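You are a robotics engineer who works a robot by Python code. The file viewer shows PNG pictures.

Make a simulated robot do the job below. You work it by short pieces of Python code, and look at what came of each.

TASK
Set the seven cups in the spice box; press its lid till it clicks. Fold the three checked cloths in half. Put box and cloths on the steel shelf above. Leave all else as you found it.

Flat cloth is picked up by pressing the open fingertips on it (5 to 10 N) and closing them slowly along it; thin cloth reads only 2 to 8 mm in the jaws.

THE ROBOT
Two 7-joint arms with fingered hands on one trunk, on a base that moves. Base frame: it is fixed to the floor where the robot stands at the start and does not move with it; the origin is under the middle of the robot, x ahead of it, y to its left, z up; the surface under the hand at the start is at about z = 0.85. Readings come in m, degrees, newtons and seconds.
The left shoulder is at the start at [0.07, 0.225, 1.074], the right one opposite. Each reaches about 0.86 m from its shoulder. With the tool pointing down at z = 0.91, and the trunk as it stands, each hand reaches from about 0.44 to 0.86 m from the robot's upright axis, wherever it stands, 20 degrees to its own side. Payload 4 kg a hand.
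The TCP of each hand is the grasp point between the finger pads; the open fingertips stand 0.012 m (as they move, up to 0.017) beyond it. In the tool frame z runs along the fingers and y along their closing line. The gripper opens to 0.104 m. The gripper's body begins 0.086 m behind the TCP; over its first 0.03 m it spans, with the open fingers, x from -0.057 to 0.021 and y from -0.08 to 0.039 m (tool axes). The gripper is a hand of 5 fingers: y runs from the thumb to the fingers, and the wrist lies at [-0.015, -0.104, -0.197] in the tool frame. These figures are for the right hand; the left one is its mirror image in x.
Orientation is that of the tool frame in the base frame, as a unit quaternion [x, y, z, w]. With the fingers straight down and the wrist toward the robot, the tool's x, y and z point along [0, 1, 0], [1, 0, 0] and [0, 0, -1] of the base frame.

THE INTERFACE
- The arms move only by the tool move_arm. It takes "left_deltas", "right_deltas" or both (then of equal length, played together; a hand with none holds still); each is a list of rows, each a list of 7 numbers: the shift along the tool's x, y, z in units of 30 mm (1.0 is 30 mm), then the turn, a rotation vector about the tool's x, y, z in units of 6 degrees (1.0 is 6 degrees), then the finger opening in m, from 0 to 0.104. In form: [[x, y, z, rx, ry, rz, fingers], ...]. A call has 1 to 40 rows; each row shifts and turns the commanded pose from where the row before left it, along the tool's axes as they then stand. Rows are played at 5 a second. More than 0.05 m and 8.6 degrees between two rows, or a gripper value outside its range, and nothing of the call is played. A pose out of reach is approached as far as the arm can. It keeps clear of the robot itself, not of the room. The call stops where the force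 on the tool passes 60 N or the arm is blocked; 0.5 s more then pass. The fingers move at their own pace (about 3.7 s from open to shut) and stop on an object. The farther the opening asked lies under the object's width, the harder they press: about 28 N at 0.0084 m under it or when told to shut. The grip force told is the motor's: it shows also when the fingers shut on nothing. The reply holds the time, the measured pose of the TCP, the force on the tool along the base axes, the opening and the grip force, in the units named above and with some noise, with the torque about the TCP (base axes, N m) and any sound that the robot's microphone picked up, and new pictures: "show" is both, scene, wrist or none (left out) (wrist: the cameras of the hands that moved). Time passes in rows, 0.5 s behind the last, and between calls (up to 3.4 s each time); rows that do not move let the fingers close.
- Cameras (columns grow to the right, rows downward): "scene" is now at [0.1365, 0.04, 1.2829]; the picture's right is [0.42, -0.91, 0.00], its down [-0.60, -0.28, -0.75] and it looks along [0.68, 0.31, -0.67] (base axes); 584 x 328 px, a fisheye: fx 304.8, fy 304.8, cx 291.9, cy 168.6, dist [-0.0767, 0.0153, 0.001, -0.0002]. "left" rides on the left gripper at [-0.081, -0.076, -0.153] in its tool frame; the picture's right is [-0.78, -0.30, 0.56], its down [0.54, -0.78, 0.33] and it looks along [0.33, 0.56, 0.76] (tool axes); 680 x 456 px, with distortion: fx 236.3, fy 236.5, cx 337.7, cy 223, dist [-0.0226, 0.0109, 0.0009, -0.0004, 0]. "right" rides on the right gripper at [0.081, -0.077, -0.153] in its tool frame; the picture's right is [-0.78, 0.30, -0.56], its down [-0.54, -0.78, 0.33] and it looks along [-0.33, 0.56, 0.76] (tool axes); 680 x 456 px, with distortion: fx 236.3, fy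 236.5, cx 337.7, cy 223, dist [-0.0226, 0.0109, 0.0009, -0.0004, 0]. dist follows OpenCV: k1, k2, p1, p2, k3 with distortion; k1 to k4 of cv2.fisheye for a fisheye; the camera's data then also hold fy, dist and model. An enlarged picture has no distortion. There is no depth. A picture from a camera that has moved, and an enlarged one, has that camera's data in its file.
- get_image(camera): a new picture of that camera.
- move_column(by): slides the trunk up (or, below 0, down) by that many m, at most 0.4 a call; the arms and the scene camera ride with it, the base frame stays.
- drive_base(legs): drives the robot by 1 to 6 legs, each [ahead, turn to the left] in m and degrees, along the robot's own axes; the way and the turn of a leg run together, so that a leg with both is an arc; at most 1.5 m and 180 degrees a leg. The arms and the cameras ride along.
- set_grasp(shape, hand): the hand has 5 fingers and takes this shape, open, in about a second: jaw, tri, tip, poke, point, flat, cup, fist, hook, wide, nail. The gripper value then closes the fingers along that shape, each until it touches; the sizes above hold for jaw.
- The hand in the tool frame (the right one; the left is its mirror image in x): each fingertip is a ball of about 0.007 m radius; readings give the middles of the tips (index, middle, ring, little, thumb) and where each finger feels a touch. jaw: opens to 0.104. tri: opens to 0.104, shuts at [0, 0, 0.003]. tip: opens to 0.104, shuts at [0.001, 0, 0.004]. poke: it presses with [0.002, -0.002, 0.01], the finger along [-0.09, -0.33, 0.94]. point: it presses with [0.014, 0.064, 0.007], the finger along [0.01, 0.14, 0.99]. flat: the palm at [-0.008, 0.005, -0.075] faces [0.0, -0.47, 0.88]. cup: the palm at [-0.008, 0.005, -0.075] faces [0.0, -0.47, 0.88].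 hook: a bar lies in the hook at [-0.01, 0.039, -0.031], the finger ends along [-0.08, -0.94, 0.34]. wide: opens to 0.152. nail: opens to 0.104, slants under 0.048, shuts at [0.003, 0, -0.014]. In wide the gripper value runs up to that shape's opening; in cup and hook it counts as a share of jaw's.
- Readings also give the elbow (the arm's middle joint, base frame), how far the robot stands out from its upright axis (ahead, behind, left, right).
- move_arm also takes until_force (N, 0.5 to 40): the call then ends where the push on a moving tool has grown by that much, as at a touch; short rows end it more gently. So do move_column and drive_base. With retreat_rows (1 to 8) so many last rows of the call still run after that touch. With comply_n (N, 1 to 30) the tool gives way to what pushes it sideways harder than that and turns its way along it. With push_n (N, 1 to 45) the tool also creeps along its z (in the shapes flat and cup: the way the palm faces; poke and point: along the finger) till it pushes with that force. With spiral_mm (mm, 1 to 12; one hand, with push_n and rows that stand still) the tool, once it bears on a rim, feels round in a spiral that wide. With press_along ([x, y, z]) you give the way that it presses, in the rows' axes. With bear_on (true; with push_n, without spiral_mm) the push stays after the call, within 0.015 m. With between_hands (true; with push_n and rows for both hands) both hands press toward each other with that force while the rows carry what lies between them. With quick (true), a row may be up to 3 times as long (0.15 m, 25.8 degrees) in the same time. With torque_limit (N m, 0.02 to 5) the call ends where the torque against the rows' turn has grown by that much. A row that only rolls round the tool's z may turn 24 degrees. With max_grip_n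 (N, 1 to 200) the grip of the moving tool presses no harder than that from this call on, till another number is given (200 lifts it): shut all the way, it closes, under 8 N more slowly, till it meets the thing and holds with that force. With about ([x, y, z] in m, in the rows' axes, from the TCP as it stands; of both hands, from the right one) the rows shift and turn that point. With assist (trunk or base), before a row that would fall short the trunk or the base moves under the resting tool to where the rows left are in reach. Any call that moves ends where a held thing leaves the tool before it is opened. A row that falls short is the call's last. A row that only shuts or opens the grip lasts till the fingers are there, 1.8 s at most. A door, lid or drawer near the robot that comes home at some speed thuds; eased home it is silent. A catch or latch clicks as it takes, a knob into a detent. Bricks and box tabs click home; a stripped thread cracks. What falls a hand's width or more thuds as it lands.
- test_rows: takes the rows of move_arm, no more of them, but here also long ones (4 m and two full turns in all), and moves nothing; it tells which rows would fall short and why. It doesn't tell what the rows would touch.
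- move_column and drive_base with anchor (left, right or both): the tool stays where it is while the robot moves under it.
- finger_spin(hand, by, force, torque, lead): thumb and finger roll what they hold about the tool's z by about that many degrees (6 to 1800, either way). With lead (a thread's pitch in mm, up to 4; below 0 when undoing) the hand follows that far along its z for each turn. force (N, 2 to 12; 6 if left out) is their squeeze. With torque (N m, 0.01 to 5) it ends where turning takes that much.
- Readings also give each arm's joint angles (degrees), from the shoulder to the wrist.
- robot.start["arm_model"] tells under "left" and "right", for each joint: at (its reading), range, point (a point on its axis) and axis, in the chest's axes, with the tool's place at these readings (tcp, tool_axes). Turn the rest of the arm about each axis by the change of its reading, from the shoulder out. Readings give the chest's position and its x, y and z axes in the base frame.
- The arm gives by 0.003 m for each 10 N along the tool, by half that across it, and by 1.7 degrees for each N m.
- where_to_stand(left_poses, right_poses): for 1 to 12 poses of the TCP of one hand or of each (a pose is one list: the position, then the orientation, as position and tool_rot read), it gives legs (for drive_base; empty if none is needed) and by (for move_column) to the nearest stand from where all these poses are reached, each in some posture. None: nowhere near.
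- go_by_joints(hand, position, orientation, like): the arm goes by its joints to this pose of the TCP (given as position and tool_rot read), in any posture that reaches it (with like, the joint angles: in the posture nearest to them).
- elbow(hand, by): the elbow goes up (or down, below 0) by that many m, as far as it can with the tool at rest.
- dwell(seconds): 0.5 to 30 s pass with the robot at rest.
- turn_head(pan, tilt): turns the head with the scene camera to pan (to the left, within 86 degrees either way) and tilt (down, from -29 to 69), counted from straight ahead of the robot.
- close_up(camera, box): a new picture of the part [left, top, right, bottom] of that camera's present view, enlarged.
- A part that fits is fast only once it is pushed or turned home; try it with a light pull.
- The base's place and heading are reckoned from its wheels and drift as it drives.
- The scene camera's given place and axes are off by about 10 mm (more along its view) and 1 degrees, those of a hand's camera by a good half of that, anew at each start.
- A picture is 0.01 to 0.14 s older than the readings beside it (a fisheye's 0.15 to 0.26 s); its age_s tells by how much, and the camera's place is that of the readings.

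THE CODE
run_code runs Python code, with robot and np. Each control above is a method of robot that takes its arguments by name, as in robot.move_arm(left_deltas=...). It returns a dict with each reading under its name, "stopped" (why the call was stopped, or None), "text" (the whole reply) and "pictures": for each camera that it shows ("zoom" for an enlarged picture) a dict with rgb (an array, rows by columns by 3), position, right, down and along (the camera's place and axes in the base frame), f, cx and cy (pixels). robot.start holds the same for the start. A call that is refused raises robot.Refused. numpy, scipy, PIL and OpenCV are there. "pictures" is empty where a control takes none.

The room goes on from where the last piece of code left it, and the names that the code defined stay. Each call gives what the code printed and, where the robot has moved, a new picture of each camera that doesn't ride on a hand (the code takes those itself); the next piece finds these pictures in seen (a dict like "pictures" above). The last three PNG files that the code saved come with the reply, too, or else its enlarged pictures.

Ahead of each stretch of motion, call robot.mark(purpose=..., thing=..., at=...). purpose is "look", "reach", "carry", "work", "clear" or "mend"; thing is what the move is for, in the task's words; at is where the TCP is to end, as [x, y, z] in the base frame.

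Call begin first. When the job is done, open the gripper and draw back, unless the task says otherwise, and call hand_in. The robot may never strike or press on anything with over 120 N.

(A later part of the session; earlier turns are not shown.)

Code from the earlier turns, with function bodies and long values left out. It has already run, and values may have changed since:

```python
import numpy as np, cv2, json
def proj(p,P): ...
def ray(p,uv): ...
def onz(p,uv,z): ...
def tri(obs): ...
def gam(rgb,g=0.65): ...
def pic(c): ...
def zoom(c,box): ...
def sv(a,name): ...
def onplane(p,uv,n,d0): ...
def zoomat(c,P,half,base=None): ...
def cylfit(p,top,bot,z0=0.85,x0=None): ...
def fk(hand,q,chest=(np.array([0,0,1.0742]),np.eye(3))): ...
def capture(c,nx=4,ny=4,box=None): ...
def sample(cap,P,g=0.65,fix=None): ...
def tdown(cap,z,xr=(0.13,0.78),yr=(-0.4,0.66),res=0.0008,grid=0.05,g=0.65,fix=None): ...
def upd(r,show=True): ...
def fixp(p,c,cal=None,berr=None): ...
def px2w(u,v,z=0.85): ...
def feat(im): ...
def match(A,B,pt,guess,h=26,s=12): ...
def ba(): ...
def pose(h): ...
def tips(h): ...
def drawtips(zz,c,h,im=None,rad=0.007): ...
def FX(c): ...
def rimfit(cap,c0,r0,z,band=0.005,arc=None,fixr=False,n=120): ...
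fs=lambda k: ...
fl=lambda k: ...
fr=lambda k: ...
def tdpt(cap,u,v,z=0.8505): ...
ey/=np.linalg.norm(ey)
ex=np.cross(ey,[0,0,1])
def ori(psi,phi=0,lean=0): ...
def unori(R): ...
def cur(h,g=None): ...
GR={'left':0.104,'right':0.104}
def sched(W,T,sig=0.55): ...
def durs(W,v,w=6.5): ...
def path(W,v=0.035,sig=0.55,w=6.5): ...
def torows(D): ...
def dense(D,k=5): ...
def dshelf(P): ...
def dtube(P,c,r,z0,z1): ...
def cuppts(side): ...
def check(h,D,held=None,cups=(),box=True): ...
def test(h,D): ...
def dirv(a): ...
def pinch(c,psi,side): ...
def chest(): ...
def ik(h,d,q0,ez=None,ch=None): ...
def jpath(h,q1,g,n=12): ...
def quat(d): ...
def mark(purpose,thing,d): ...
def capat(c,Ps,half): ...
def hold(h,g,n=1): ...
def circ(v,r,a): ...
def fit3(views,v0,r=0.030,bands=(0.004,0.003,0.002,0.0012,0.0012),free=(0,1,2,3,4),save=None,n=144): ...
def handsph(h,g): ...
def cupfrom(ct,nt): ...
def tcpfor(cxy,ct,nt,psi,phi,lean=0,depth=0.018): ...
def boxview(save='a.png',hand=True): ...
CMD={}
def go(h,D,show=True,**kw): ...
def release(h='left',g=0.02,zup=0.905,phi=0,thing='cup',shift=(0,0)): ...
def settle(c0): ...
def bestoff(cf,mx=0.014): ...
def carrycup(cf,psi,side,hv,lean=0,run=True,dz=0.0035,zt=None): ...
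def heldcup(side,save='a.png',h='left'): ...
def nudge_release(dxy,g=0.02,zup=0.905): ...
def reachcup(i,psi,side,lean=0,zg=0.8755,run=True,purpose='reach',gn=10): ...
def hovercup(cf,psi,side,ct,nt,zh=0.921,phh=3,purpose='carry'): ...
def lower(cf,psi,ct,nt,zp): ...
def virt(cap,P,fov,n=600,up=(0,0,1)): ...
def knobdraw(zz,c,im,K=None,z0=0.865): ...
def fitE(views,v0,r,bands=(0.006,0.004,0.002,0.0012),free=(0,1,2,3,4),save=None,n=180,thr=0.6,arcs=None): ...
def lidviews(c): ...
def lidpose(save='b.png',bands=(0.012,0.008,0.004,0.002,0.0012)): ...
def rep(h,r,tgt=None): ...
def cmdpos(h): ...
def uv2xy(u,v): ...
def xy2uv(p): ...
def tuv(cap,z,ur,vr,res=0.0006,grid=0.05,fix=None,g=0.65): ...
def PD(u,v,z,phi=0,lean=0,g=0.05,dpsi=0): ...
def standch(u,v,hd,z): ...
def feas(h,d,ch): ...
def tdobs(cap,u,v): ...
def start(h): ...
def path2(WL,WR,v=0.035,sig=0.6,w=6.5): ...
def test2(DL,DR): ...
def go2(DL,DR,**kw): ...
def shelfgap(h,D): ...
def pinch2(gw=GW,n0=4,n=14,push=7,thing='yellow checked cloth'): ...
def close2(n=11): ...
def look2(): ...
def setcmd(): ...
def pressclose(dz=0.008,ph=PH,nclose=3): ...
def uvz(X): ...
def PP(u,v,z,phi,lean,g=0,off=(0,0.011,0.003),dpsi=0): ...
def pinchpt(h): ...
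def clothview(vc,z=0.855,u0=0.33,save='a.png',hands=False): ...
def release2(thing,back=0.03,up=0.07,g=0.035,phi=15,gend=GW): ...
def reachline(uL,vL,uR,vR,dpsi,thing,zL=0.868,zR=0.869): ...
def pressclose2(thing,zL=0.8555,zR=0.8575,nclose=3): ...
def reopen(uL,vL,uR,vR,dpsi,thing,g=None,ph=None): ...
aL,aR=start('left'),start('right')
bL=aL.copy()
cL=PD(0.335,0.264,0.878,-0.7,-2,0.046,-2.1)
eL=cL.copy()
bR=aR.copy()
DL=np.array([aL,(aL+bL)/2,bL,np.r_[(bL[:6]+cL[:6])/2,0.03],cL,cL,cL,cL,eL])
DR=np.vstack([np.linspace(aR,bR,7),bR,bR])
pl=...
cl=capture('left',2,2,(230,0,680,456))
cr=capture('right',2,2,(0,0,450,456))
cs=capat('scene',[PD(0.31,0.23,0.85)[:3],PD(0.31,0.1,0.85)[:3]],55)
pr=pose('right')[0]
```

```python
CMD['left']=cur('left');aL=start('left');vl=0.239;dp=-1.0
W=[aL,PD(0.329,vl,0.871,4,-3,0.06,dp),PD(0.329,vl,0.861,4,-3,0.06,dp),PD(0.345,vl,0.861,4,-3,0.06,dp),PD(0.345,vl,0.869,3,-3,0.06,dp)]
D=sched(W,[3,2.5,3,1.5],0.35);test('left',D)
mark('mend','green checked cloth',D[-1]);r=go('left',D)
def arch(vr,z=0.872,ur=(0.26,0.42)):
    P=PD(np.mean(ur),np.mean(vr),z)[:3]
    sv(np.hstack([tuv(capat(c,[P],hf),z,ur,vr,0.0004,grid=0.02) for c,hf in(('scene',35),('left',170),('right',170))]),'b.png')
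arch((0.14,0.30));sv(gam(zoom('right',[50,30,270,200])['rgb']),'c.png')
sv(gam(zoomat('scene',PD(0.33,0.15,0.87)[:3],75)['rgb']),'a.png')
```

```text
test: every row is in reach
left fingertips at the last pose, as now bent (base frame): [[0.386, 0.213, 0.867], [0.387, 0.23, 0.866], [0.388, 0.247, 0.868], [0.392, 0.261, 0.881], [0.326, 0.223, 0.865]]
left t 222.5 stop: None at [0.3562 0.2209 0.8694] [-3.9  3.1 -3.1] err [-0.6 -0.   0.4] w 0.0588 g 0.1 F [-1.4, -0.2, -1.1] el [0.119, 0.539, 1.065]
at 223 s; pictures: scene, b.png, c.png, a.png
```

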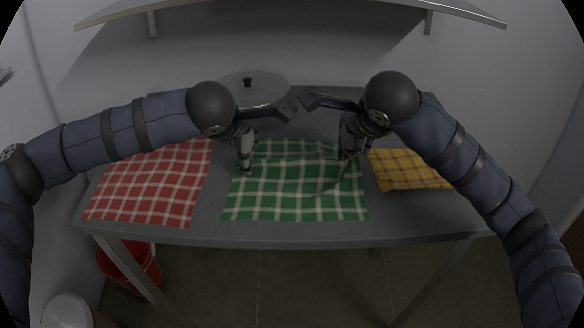

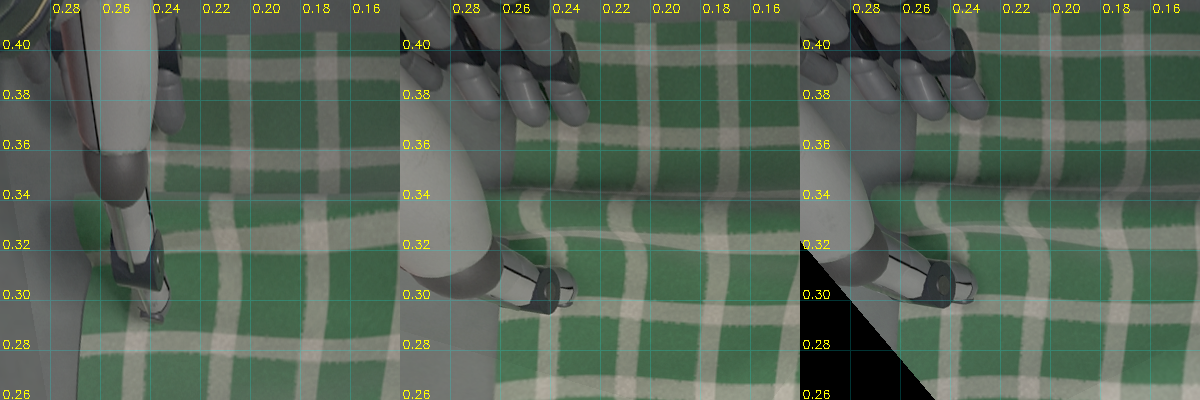

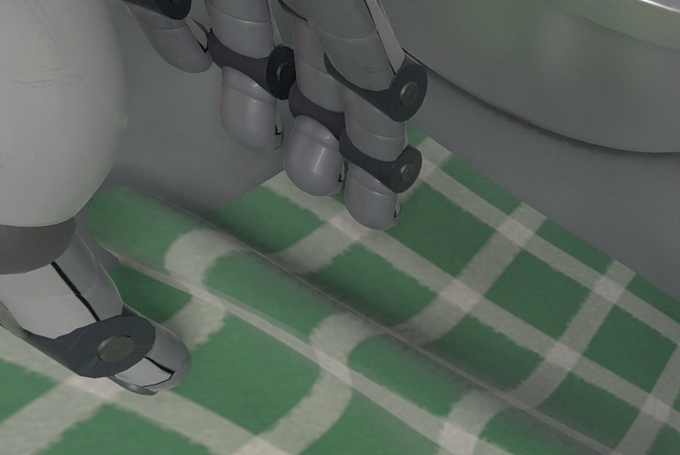

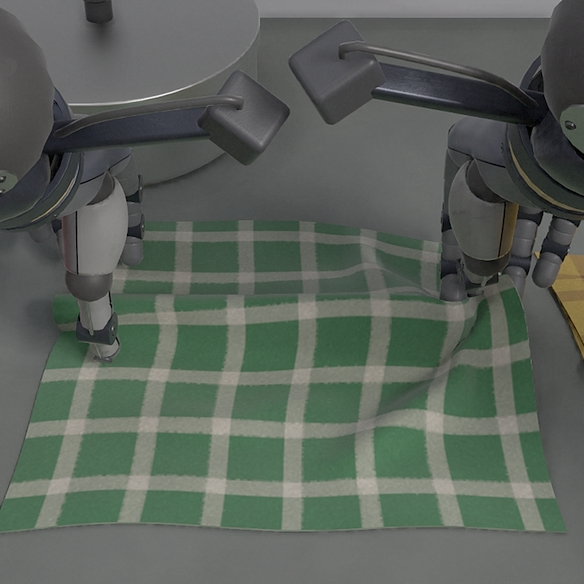

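```python
aL=start('left');vl=0.240
W=[aL,PD(0.345,vl,0.892,0,-3,0.04,dp),PD(0.321,vl,0.893,-1.5,-3,0.028,dp),PD(0.321,vl,0.868,-1.5,-3,0.028,dp),PD(0.323,vl,0.860,-1.5,-3,0.028,dp)]
D=sched(W,[2,2.5,3.5,2],0.4)
mark('mend','green checked cloth',D[-1]);r=go('left',D)
arch((0.14,0.30),z=0.868,ur=(0.24,0.40));sv(gam(zoom('right',[50,30,270,200])['rgb']),'c.png')
sv(gam(zoomat('scene',PD(0.33,0.15,0.87)[:3],75)['rgb']),'a.png')
```

```text
left t 225.4 stop: None at [0.3351 0.2232 0.8622] [-3.8 -1.2 -3.1] err [0.2 0.1 2.2] w 0.0302 g 0.0 F [-1.9, 0.3, 4.7] el [0.117, 0.542, 1.064]
at 225 s; pictures: scene, b.png, c.png, a.png
```

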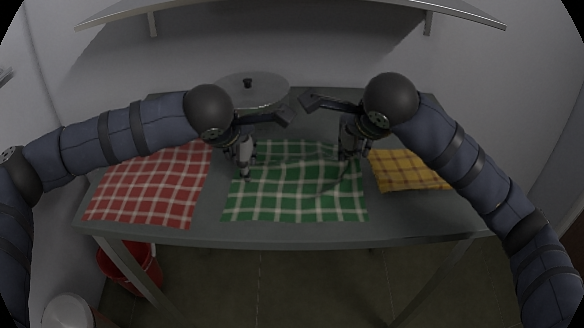

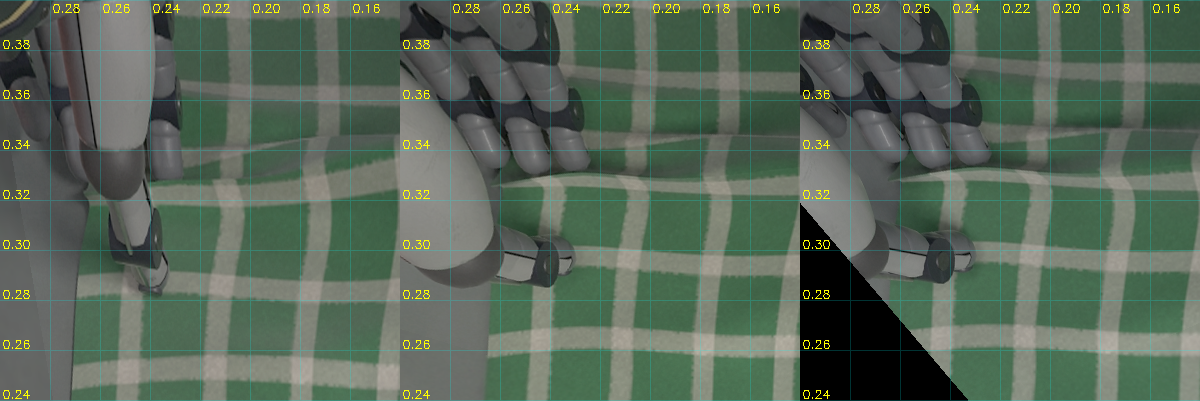

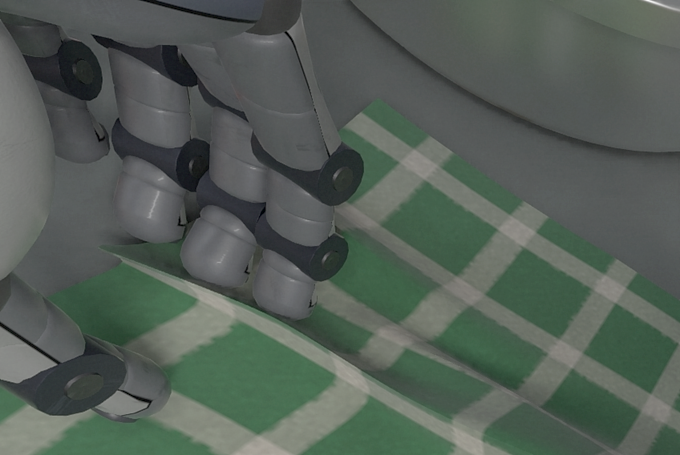

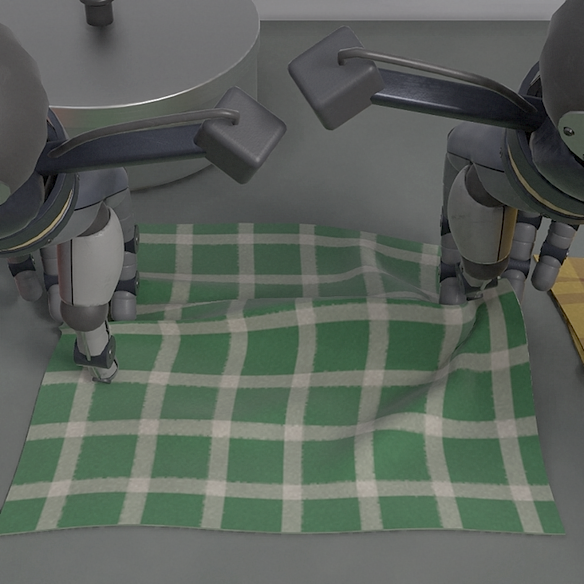

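```python
a=start('left');c=a.copy();c[6]=0
r=go('left',np.array([a,c,c,c]));print(r['left_fingertips'])
if not r['stopped']:
    a=start('left');b=a.copy();b[2]=0.889;b[:2]+=ey[:2]*0.012
    r=go('left',path([a,b],0.007));print(r['left_fingertips'])
pl,pr=pose('left')[0],pose('right')[0]
sv(gam(zoomat('scene',(pl+pr)/2,75)['rgb']),'a.png')
sv(np.hstack([gam(zoomat('left',pl,130)['rgb']),gam(zoomat('right',pr,130)['rgb'])]),'b.png')
```

```text
left t 227.9 stop: None at [0.3354 0.2232 0.8622] [-3.8 -1.4 -3.1] err [0.5 0.1 2.2] w 0.0 g 27.9 F [0.0, -1.5, 3.9] el [0.117, 0.542, 1.064]
[[-0.0063, 0.001, 0.0044], [0.0125, 0.0129, 0.0024], [0.0284, 0.0042, 0.0003], [0.0431, 0.0053, -0.0118], [0.0032, 0.0088, -0.0005]]
left t 229.8 stop: None at [0.3362 0.235  0.8888] [-3.9 -1.6 -3.1] err [ 0.7 -0.  -0.2] w 0.0 g 3.7 F [-0.2, -1.1, -1.1] el [0.113, 0.551, 1.076]
[[-0.0078, -0.0007, 0.003], [0.0122, 0.0139, 0.0037], [0.0284, 0.0042, 0.0003], [0.0431, 0.0053, -0.0118], [0.0029, 0.0052, -0.0011]]
at 230 s; pictures: scene, a.png, b.png
```

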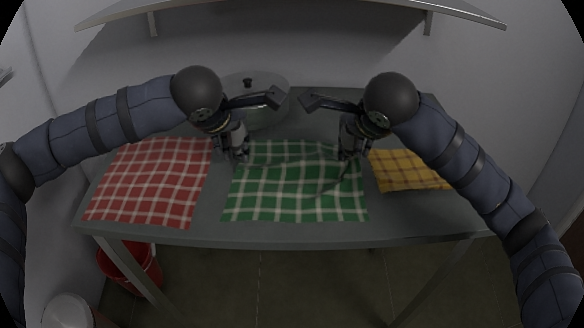

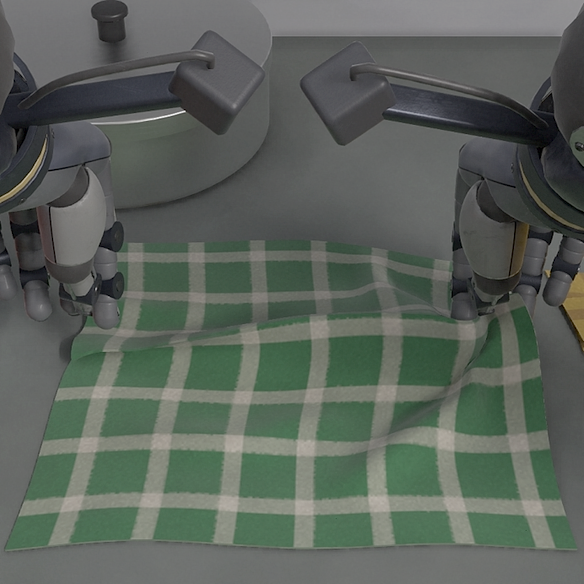

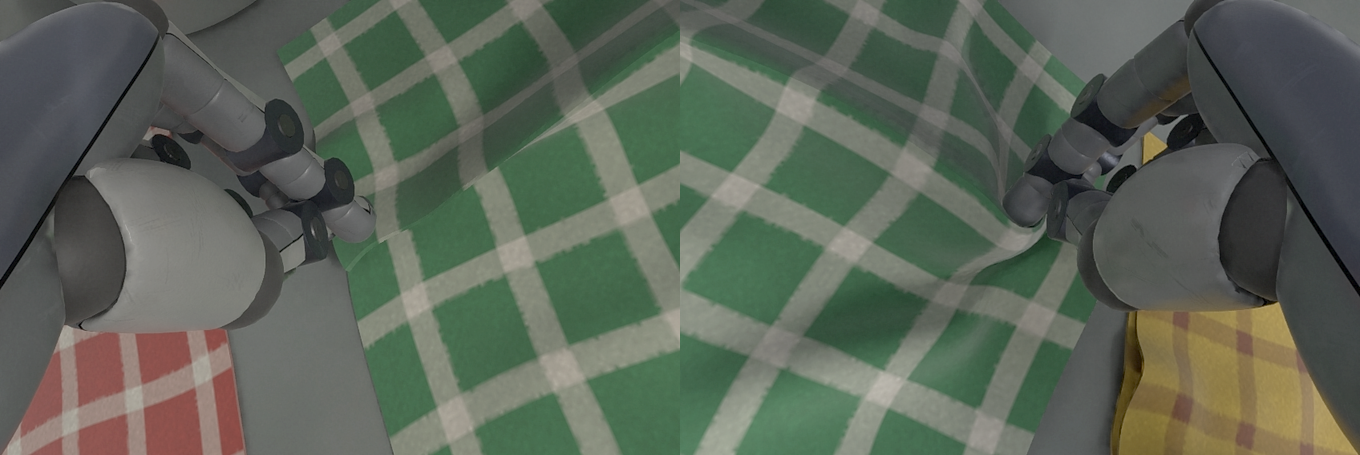

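```python
arch((0.15,0.31),z=0.856,ur=(0.26,0.44));sv(gam(zoom('right',[50,50,270,220])['rgb']),'c.png')
sv(gam(zoomat('scene',PD(0.33,0.23,0.86)[:3],32)['rgb']),'a.png')
```

```text
at 230 s; pictures: b.png, c.png, a.png
```

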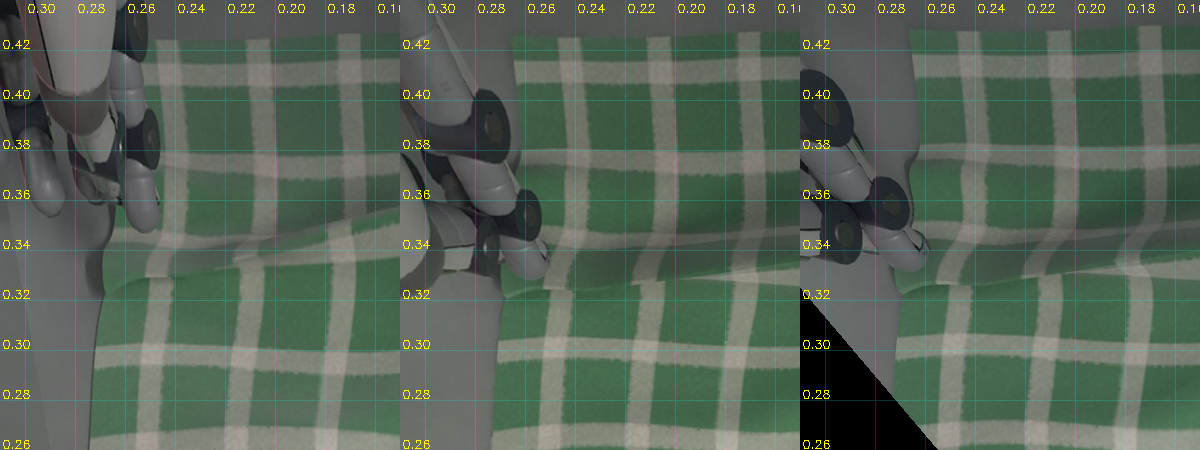

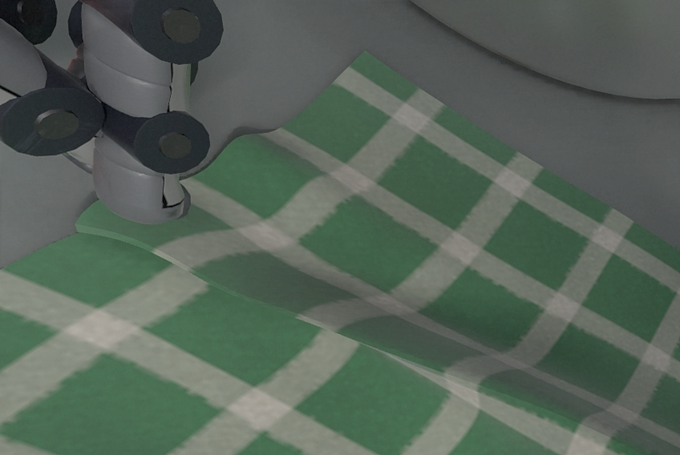

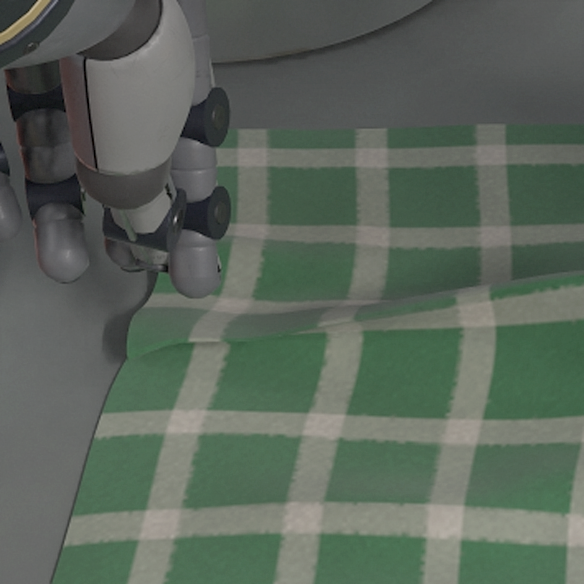

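```python
aL,aR=start('left'),start('right')
bL=PD(0.332,0.258,0.925,-0.5,-5,0.04,dp);bR=aR.copy();bR[2]=0.93;bR[:2]+=ey[:2]*0.008
DL,DR=path2([aL,bL],[aR,bR],0.008)
if test2(DL,DR):
    mark('mend','green checked cloth',bL);r=go2(DL,DR);print(r['right_fingertips'])
    arch((0.15,0.31),z=0.885,ur=(0.25,0.43));sv(gam(zoom('right',[50,50,330,260])['rgb']),'c.png')
    sv(gam(zoomat('scene',PD(0.33,0.15,0.88)[:3],75)['rgb']),'a.png')
```

```text
test: every row is in reach
left uvz [0.3269 0.2544 0.9031] [-3.9 -1.2 -3.8] err [ -5.2  -3.4 -21.9] w 0.0252 g 0.1 F [-0.2, 1.0, 0.5] el [0.08 0.56 1.08] q [ 90.  35. -86. 101.  60. -76.  69.]
right uvz [0.3189 0.0622 0.9043] [-4.9 -0.5  4.8] err [  1.7  -4.6 -25.7] w 0.007 g 27.9 F [0.3, -0.6, 0.7] el [ 0.08 -0.21  0.96] q [ 65.  29. -53. 105.  41. -96.  59.]
t 231.2 stop: stopped in row 5 (right hand): the force on the tool passed its limit at 78 N (the readings are from after the stop); the commanded pose is now the measured one ['stops so far: 1, the hardest at 78 N', 'stopped in row 5 (right hand): the force on the tool passed its limit at 78 N (the readings are from after the stop); the commanded pose is now the measured one']
[[0.0037, 0.0024, 0.0007], [-0.0121, 0.0203, 0.0032], [-0.0279, 0.0103, -0.0001], [-0.043, 0.0135, -0.0119], [-0.0064, 0.0119, -0.0063]]
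at 231 s; hardest force stop 78 N; pictures: scene, b.png, c.png, a.png
```

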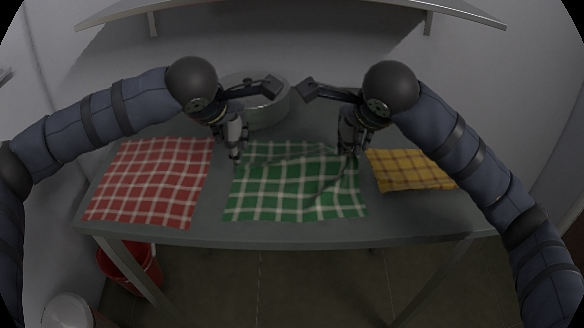

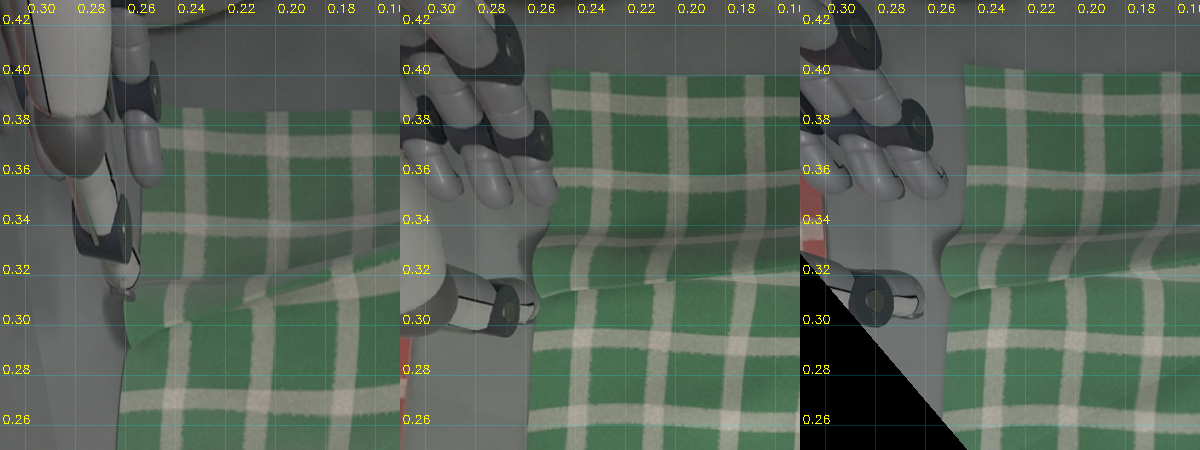

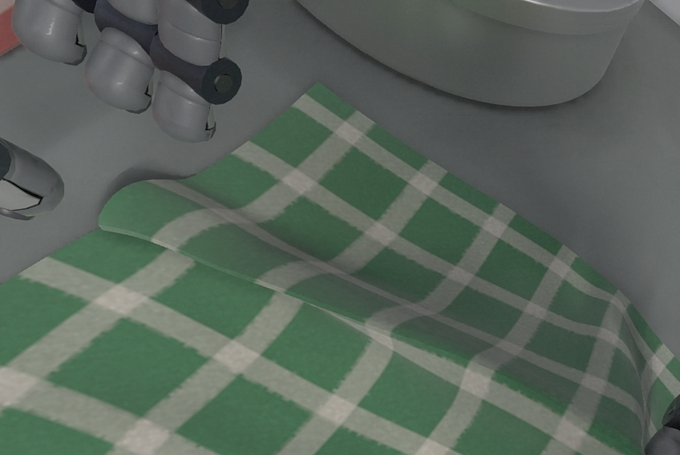

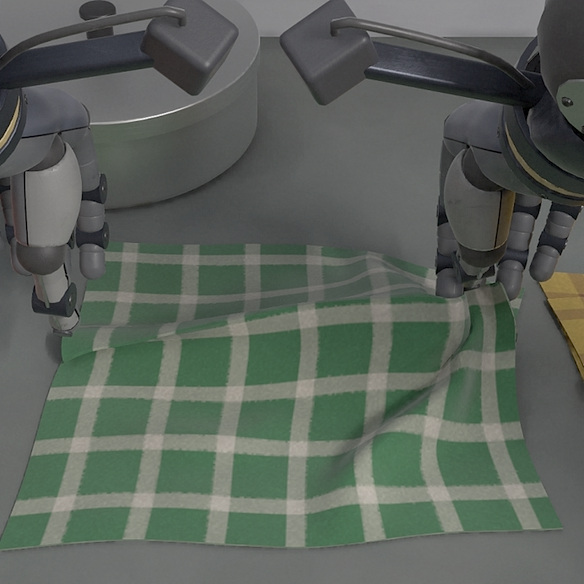

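```python
setcmd();GR['left']=0.025;GR['right']=0.0
aL,aR=start('left'),start('right')
bR=aR.copy();bR[5]=16;bR[2]-=0.002
WL=[aL,PD(0.319,0.225,0.905,5,-14,0.05,dp),PD(0.318,0.186,0.905,6,-18,0.05,dp),PD(0.317,0.186,0.876,6,-18,0.05,dp)]
WR=[aR,bR,bR,bR]
DL,DR=path2(WL,WR,[0.012,0.012,0.009],w=4)
def camgap(DL,DR): return round(float(min(np.linalg.norm((a[:3]+ori(*a[3:6])@[-0.081,-0.076,-0.153])-(b[:3]+ori(*b[3:6])@[0.081,-0.077,-0.153])) for a,b in zip(DL,DR))),4)
print(camgap(DL,DR))
if test2(DL,DR) and camgap(DL,DR)>0.052:
    mark('mend','green checked cloth',DL[-1]);r=go2(DL,DR,max_grip_n=12);print(r['right_fingertips'])
    pl,pr=pose('left')[0],pose('right')[0]
    sv(gam(zoomat('scene',PD(0.33,0.15,0.88)[:3],75)['rgb']),'a.png')
    sv(np.hstack([gam(zoomat('left',pl,130)['rgb']),gam(zoomat('right',pl,110)['rgb'])]),'b.png')
```

```text
0.0528
test: every row is in reach
left uvz [0.3162 0.1855 0.8755] [ -3.8   5.8 -18. ] err [-0.9 -0.4 -0.5] w 0.0485 g 0.1 F [-1.9, -0.1, -0.1] el [0.08 0.55 1.04] q [ 82.  34. -85. 107.  45. -65.  85.]
right uvz [0.3182 0.0622 0.9021] [-4.8 -0.6 15.8] err [-0.7  0.  -0.2] w 0.0034 g 12.5 F [0.3, -0.5, 0.8] el [ 0.06 -0.23  0.94] q [ 59.  32. -47. 107.  45. -88.  60.]
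t 234.3 stop: None ['stops so far: 1, the hardest at 78 N']
[[0.0063, 0.0011, 0.001], [-0.0109, 0.0188, 0.0032], [-0.0278, 0.0097, -0.0003], [-0.0425, 0.011, -0.0119], [-0.0043, 0.0125, -0.0034]]
at 234 s; pictures: scene, a.png, b.png
```

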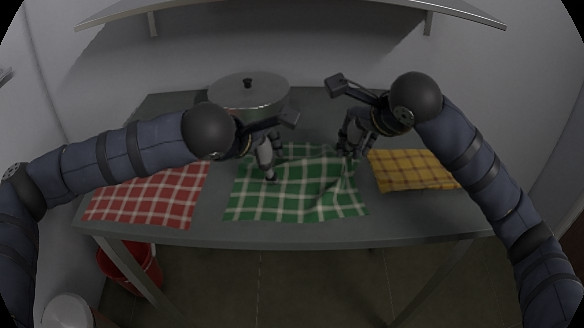

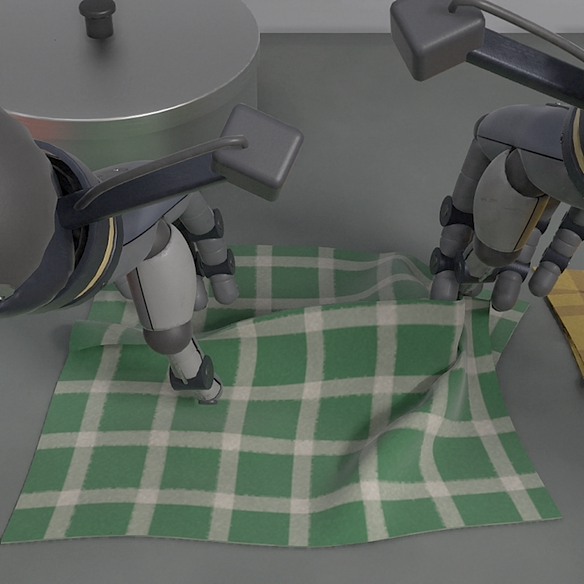

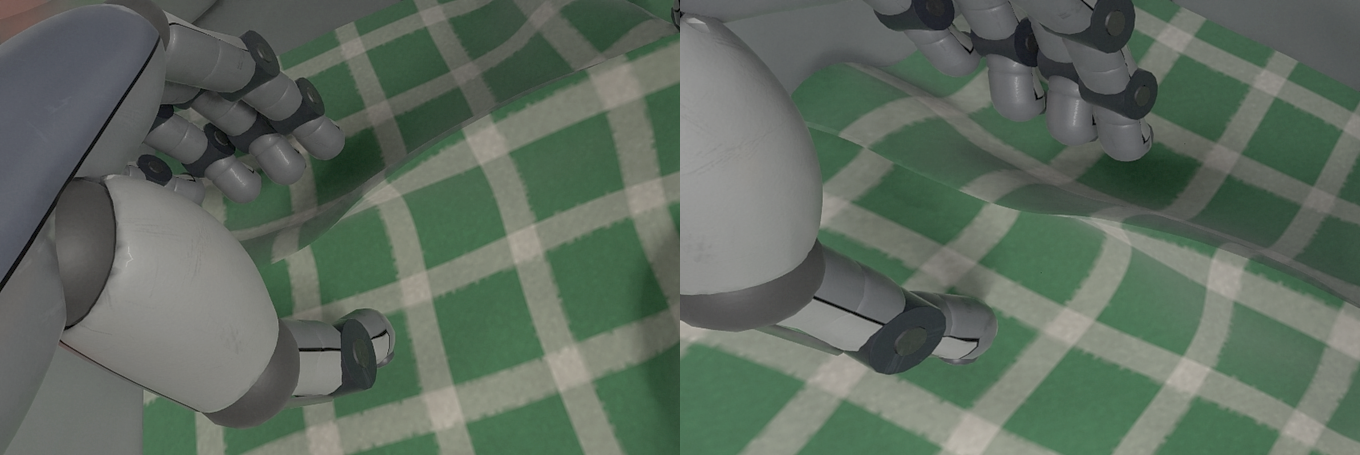

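```python
za,zb=fixp(zoomat('left',pl,130),'left'),fixp(zoomat('right',pl,110),'right')
for nm,a,b in(('stripe3 crest',(384,178),(437,217)),('stripe2 crest',(283,258),(289,193)),('stripe4 crest',(478,122),(552,247)),('s3 x 3',(412,284),(392,328))):
    X,e=tri([(za,a),(zb,b)]);print(nm,uvz(X),np.round(e,4))
print([uvz(t) for t in tips('left')]);sv(np.zeros((8,8,3),np.uint8),'a.png')
```

```text
stripe3 crest [0.3226 0.1661 0.8818] [0.0018 0.0018]
stripe2 crest [0.3179 0.2062 0.8696] [0.0017 0.0017]
stripe4 crest [0.3241 0.1344 0.8879] [0.0024 0.0024]
s3 x 3 [0.3015 0.1717 0.8466] [0.0001 0.0001]
[array([0.3479, 0.1781, 0.876 ]), array([0.3492, 0.1941, 0.8729]), array([0.3494, 0.2114, 0.8695]), array([0.3503, 0.2279, 0.8775]), array([0.2836, 0.1867, 0.8696])]
at 234 s; pictures: a.png
```

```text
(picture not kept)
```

```python
a=start('left');b=PD(0.322,0.181,0.8695,3,-18,0.044,dp);c=b.copy();c[6]=0
D=np.array([a,(a+b)/2,b,b,c,c,c]);print(camgap(D,[start('right')]*len(D)))
r=go('left',D,max_grip_n=12);print(r['left_fingertips'])
if not r['stopped']:
    a=start('left');b=a.copy();b[2]=0.9;b[:2]+=ey[:2]*0.012
    r=go('left',path([a,b],0.007));print(r['left_fingertips'])
pl,pr=pose('left')[0],pose('right')[0]
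sv(gam(zoomat('scene',PD(0.33,0.15,0.88)[:3],75)['rgb']),'a.png')
sv(np.hstack([gam(zoomat('left',pl,130)['rgb']),gam(zoomat('right',pr,130)['rgb'])]),'b.png')
```

```text
0.0643
left t 237.7 stop: None at [0.33   0.1642 0.8694] [ -3.8   3.  -18.1] err [-0.9  0.  -0.1] w 0.0 g 12.0 F [-1.9, 1.7, 0.1] el [0.116, 0.539, 1.036]
    stops so far: 1, the hardest at 78 N
[[-0.0052, 0.004, 0.0048], [0.0113, 0.0012, 0.0041], [0.0282, -0.0016, 0.0], [0.0439, 0.0024, -0.012], [0.0006, -0.009, 0.0047]]
left t 239.4 stop: None at [0.331  0.1756 0.8995] [ -3.8   3.  -18.1] err [-0.5 -0.6 -0.5] w 0.0 g 12.0 F [-2.4, -2.8, -1.1] el [0.113, 0.548, 1.05]
    stops so far: 1, the hardest at 78 N
[[-0.0052, 0.004, 0.0048], [0.0113, 0.0012, 0.0041], [0.0282, -0.0016, 0.0], [0.0439, 0.0024, -0.012], [0.0006, -0.009, 0.0047]]
at 239 s; pictures: scene, a.png, b.png
```

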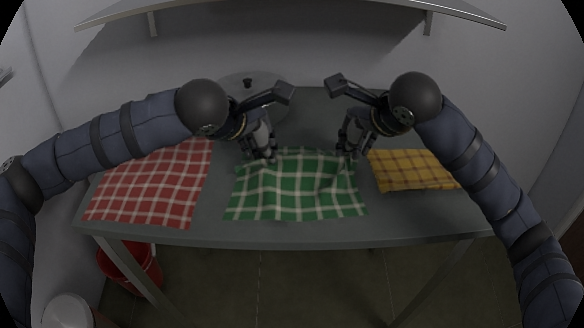

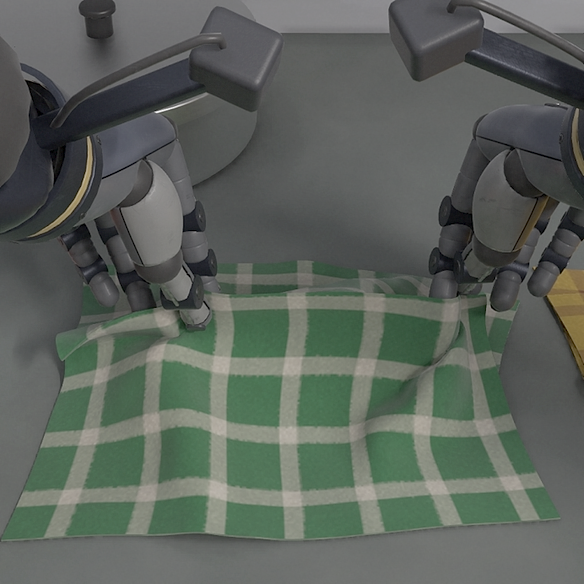

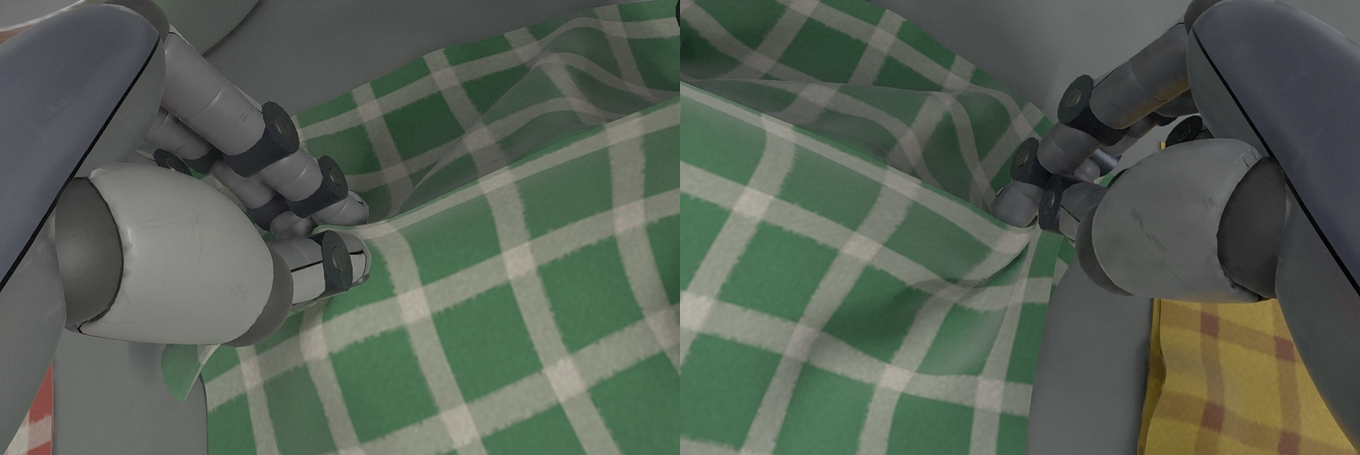

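```python
aL,aR=start('left'),start('right');vL,vR=xy2uv(aL)[1],xy2uv(aR)[1];print(vL,vR,aL,aR)
WL=[aL,PD(0.345,vL,0.96,4,-16,0,dp),PD(0.405,vL,1.010,10,-15,0,dp)];WR=[aR,PD(0.336,vR,0.962,2,14,0,-1.8),PD(0.397,vR,1.010,8,13,0,-1.8)]
DL,DR=path2(WL,WR,0.013,sig=0.9);print(len(DL),shelfgap('left',DL),shelfgap('right',DR),camgap(DL,DR))
if test2(DL,DR):
    mark('work','green checked cloth',DL[-1]);r=go2(DL,DR);print(r['right_fingertips']);sv(gam(zoomat('scene',PD(0.42,0.15,0.93)[:3],65)['rgb']),'a.png')
    sv(np.hstack([gam(pic('left')['rgb']),gam(pic('right')['rgb'])]),'b.png')
```

```text
0.193 0.06219971827099926 [  0.33150823   0.17616836   0.9         -3.95074726   3.         -18.           0.        ] [ 0.3217      0.0457      0.9023     -4.92832951 -0.53355236 16.          0.        ]
16 0.0439 0.0463 0.0464
test: every row is in reach
left uvz [0.4043 0.1924 1.0099] [ -4.1   9.7 -15.2] err [-0.7 -0.6 -0.1] w 0.0 g 12.0 F [-2.9, -1.9, -2.0] el [0.1  0.51 1.11] q [ 95.  26. -80.  86.  60. -67.  66.]
right uvz [0.3963 0.0626 1.0098] [-4.7  7.9 13. ] err [-0.7  0.4 -0.2] w 0.0034 g 12.3 F [0.5, 3.3, 0.2] el [ 0.1  -0.19  1.  ] q [ 74.  25. -46.  91.  43. -88.  51.]
t 242.9 stop: None ['stops so far: 1, the hardest at 78 N']
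[[0.0063, 0.0011, 0.001], [-0.0109, 0.0188, 0.0032], [-0.0278, 0.0097, -0.0003], [-0.0425, 0.011, -0.0119], [-0.0043, 0.0125, -0.0034]]
at 243 s; pictures: scene, a.png, b.png
```

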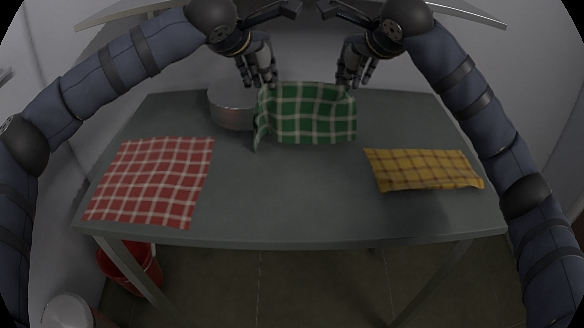

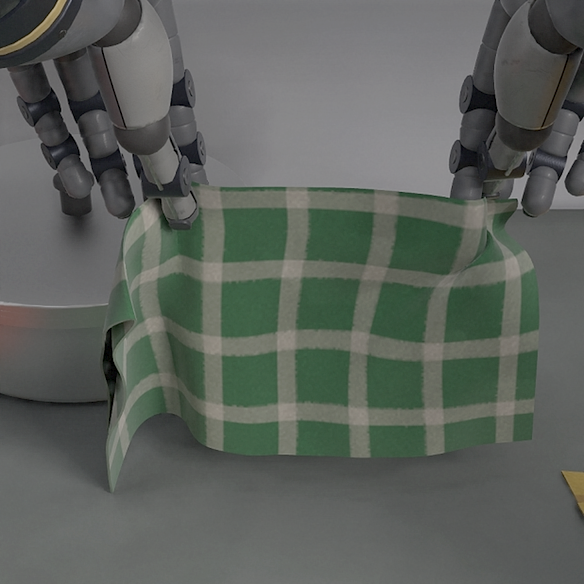

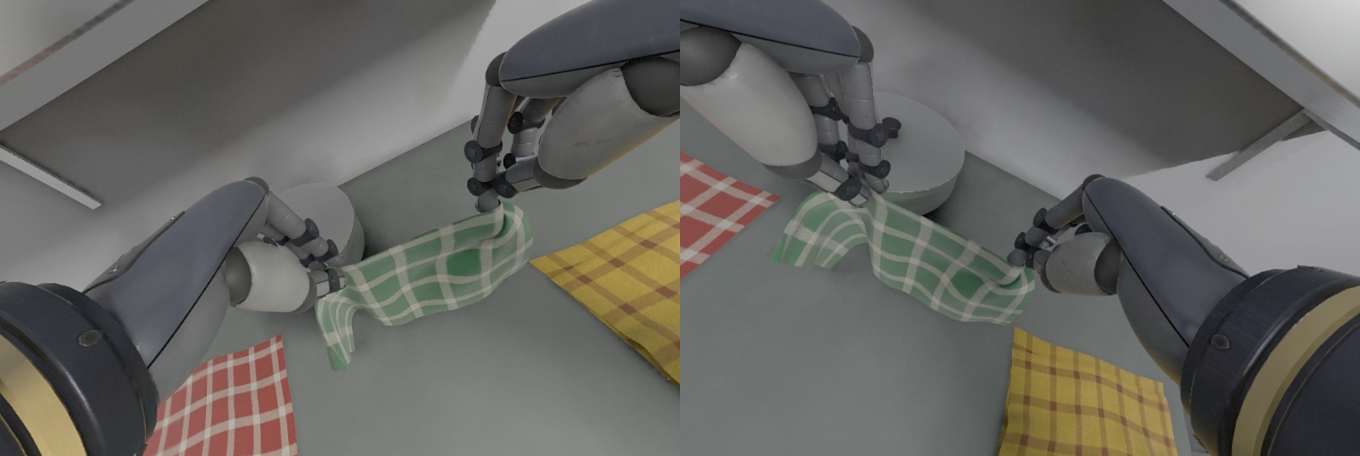

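```python
pl_,pr_=fixp(pic('left'),'left'),fixp(pic('right'),'right');zs=fixp(zoomat('scene',PD(0.42,0.15,0.93)[:3],65),'scene')
for nm,o in(('flap low',[(pl_,(345,367)),(pr_,(91,263)),(zs,(113,493))]),('bottom R',[(pr_,(345,320)),(zs,(533,440))]),('bottom mid',[(pl_,(447,308)),(pr_,(238,299)),(zs,(360,457))])):
    X,e=tri(o);print(nm,uvz(X),np.round(e,4))
sv(gam(zoomat('scene',PD(0.39,0.225,0.93)[:3],40)['rgb']),'a.png')
sv(np.hstack([gam(zoom('left',[270,240,440,390])['rgb']),gam(zoom('right',[70,170,240,300])['rgb'])]),'b.png')
```

```text
flap low [0.3587 0.2435 0.8889] [0.005  0.0195 0.018 ]
bottom R [0.4059 0.0083 0.8747] [0.011 0.011]
bottom mid [0.3794 0.1184 0.8834] [0.0029 0.0117 0.009 ]
at 243 s; pictures: a.png, b.png
```

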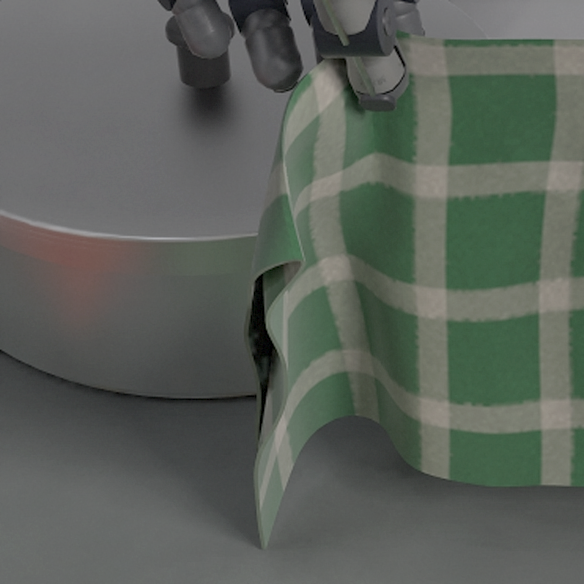

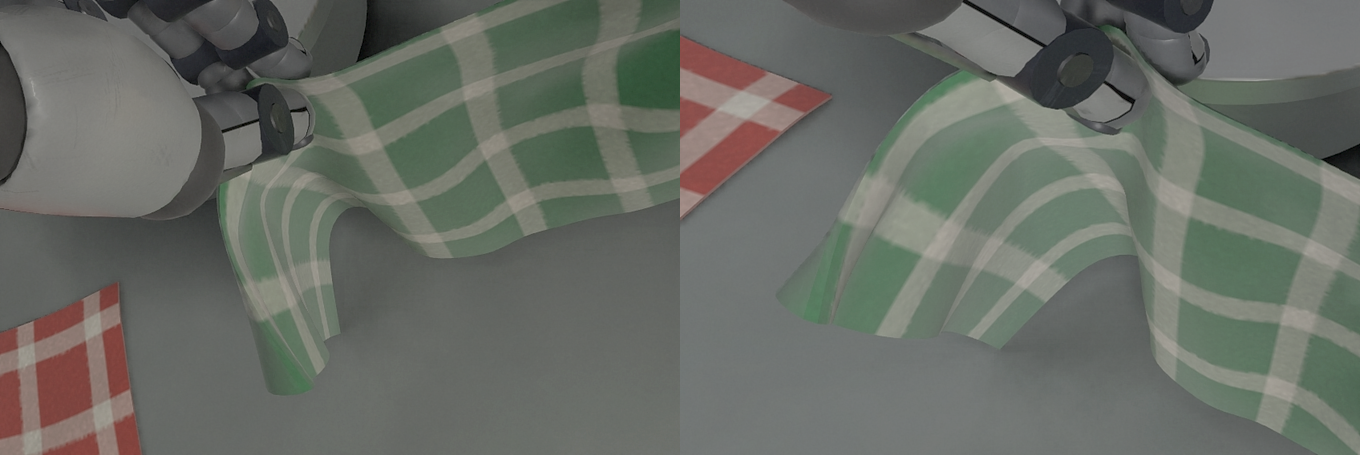

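```python
aL,aR=start('left'),start('right');oL,oR=(0,-0.003,0.0045),(-0.007,0.015,0.0)
pL,pR=[uvz(a[:3]+ori(*a[3:6])@np.array(o)) for a,o in((aL,oL),(aR,oR))];print(pL,pR)
seq=[(0.405,0.05,1.0,10),(0.398,0.03,0.978,12),(0.37,0.008,0.945,17),(0.285,0.0,0.873,30),(0.268,0.0,0.869,30)]
WL=[aL]+[PP(u,pL[1]+dv,z,f,-18,0,oL,dp) for u,dv,z,f in seq];WR=[aR]+[PP(u+0.002,pR[1]+dv,z+0.003,f,16,0,oR,-1.8) for u,dv,z,f in seq]
DL,DR=path2(WL,WR,[0.012,0.011,0.013,0.016,0.006],sig=0.6);print(len(DL),shelfgap('left',DL),shelfgap('right',DR),camgap(DL[2:],DR[2:]))
if test2(DL,DR):
    mark('work','green checked cloth',DL[-1]);r=go2(DL,DR);cs=clothview(0.15)
    sv(np.hstack([gam(pic('left')['rgb']),gam(pic('right')['rgb'])]),'b.png')
```

```text
[0.4028 0.1919 1.0052] [0.4119 0.0549 1.0105]
25 0.0439 0.0463 0.0497
test: every row is in reach
left uvz [0.2675 0.1924 0.8742] [ -3.8  29.8 -17.9] err [-1.  -0.8 -0. ] w 0.0 g 11.5 F [-1.1, -3.4, -1.6] el [0.05 0.58 0.98] q [ 69.  39. -88. 127.   3. -73.  99.]
right uvz [0.2559 0.062  0.8665] [-4.8 30.1 16. ] err [-0.4 -0.1  0.3] w 0.0031 g 12.0 F [1.0, 3.3, 2.2] el [-0.03 -0.28  0.88] q [ 36.  43. -54. 133.  -0. -72.  75.]
t 248.5 stop: None ['stops so far: 1, the hardest at 78 N']
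at 249 s; pictures: scene, a.png, b.png
```

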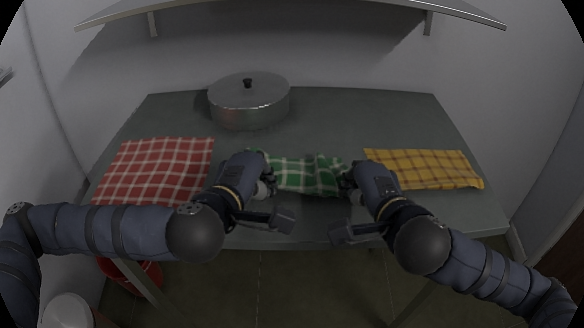

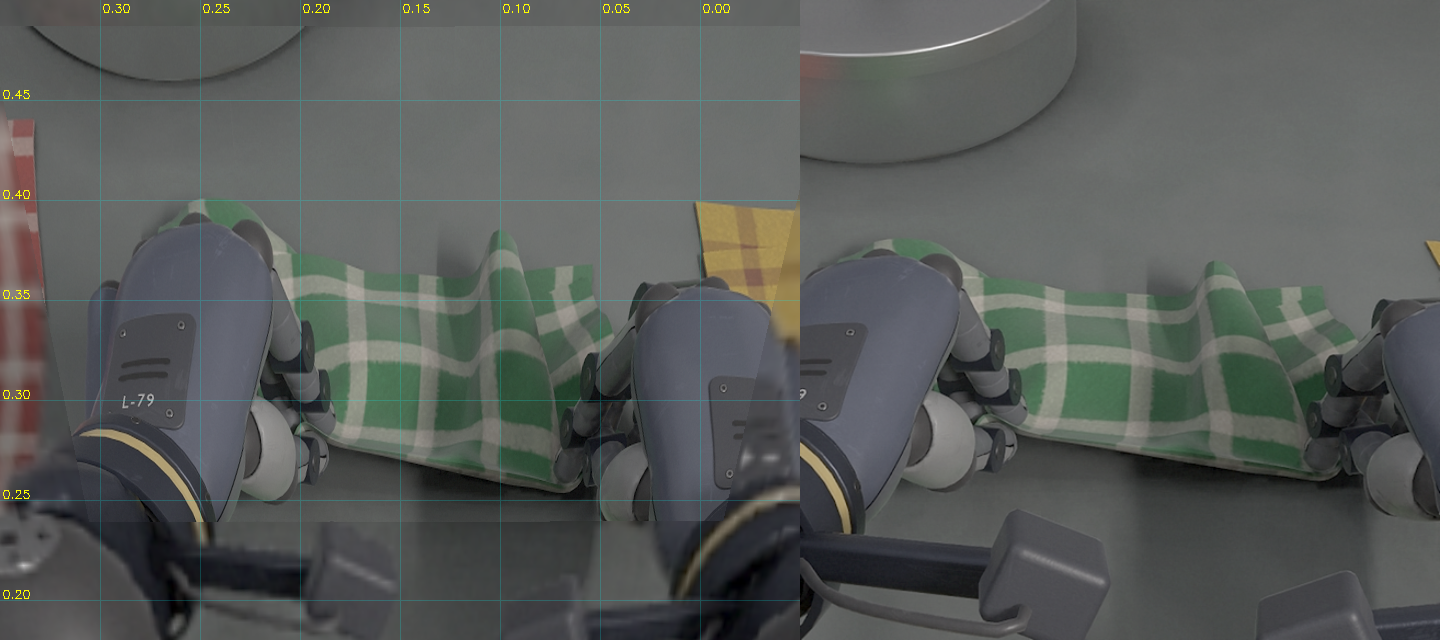

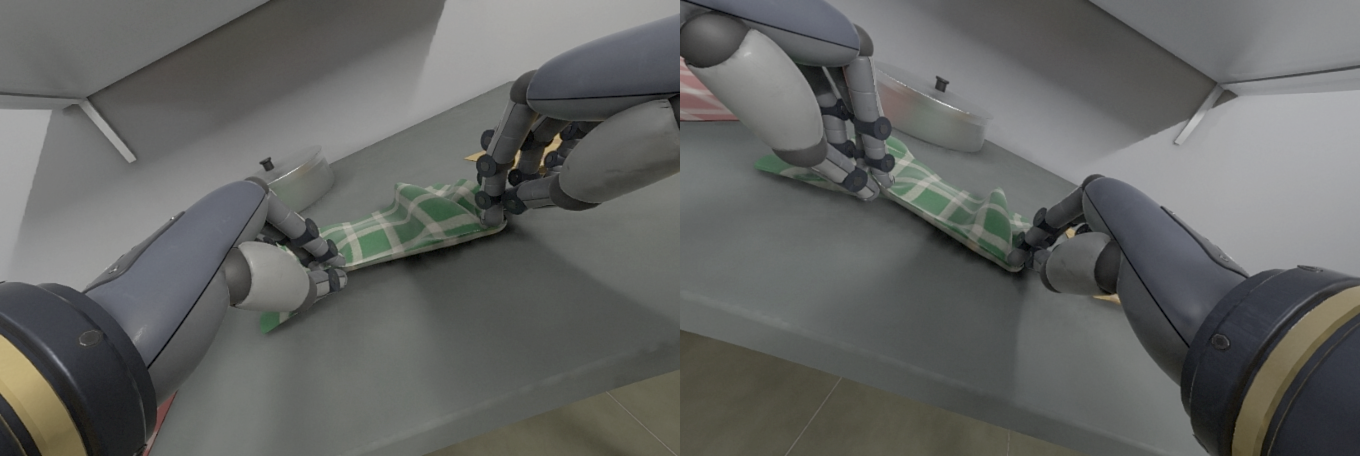

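```python
def release2(thing,back=0.03,up=0.07,g=0.035,phi=15,gend=0.05,out=0.0,ln=None):
    D=[]
    for h,s in(('left',1),('right',-1)):
        a=start(h);b=a.copy();b[6]=g;b[2]+=0.005;b[:2]-=ex[:2]*0.002
        c=b.copy();c[:2]-=ex[:2]*back*0.8;c[2]+=0.012;e=c.copy();e[:2]-=ex[:2]*back*0.2;e[2]+=up;e[4]=phi;e[6]=gend;e[:2]+=s*out*ey[:2]
        if ln is not None: e[5]=-s*ln
        m=a.copy();m[6]=g;m[2]+=0.002
        D.append(np.vstack([a,m,(m+b)/2,b,b,sched([b,c,e],[2.5,4.5],0.6)[1:]]))
    if test2(*D):
        mark('clear',thing,D[0][-1]);return go2(*D)
r=release2('green checked cloth',back=0.02,up=0.06,phi=8,out=0.05,ln=6)
cs=clothview(0.15)
sv(np.hstack([gam(zoomat('left',PD(0.31,0.16,0.86)[:3],190)['rgb']),gam(zoomat('right',PD(0.31,0.14,0.86)[:3],190)['rgb'])]),'b.png')
```

```text
test: every row is in reach
left uvz [0.2462 0.2434 0.9514] [-4.   7.8 -6.2] err [-0.3  0.1  0.2] w 0.0485 g 0.0 F [-2.2, -0.3, -1.7] el [0.07 0.58 1.08] q [ 88.  40. -78. 124.  52. -88.  82.]
right uvz [0.234  0.0128 0.9433] [-4.5  8.1  5.9] err [-0.3  0.7  0.1] w 0.049 g 0.0 F [0.1, 1.8, -0.3] el [ 0.03 -0.27  0.95] q [  58.   41.  -43.  131.   42. -102.   64.]
t 252.2 stop: None ['stops so far: 1, the hardest at 78 N']
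at 252 s; pictures: scene, a.png, b.png
```

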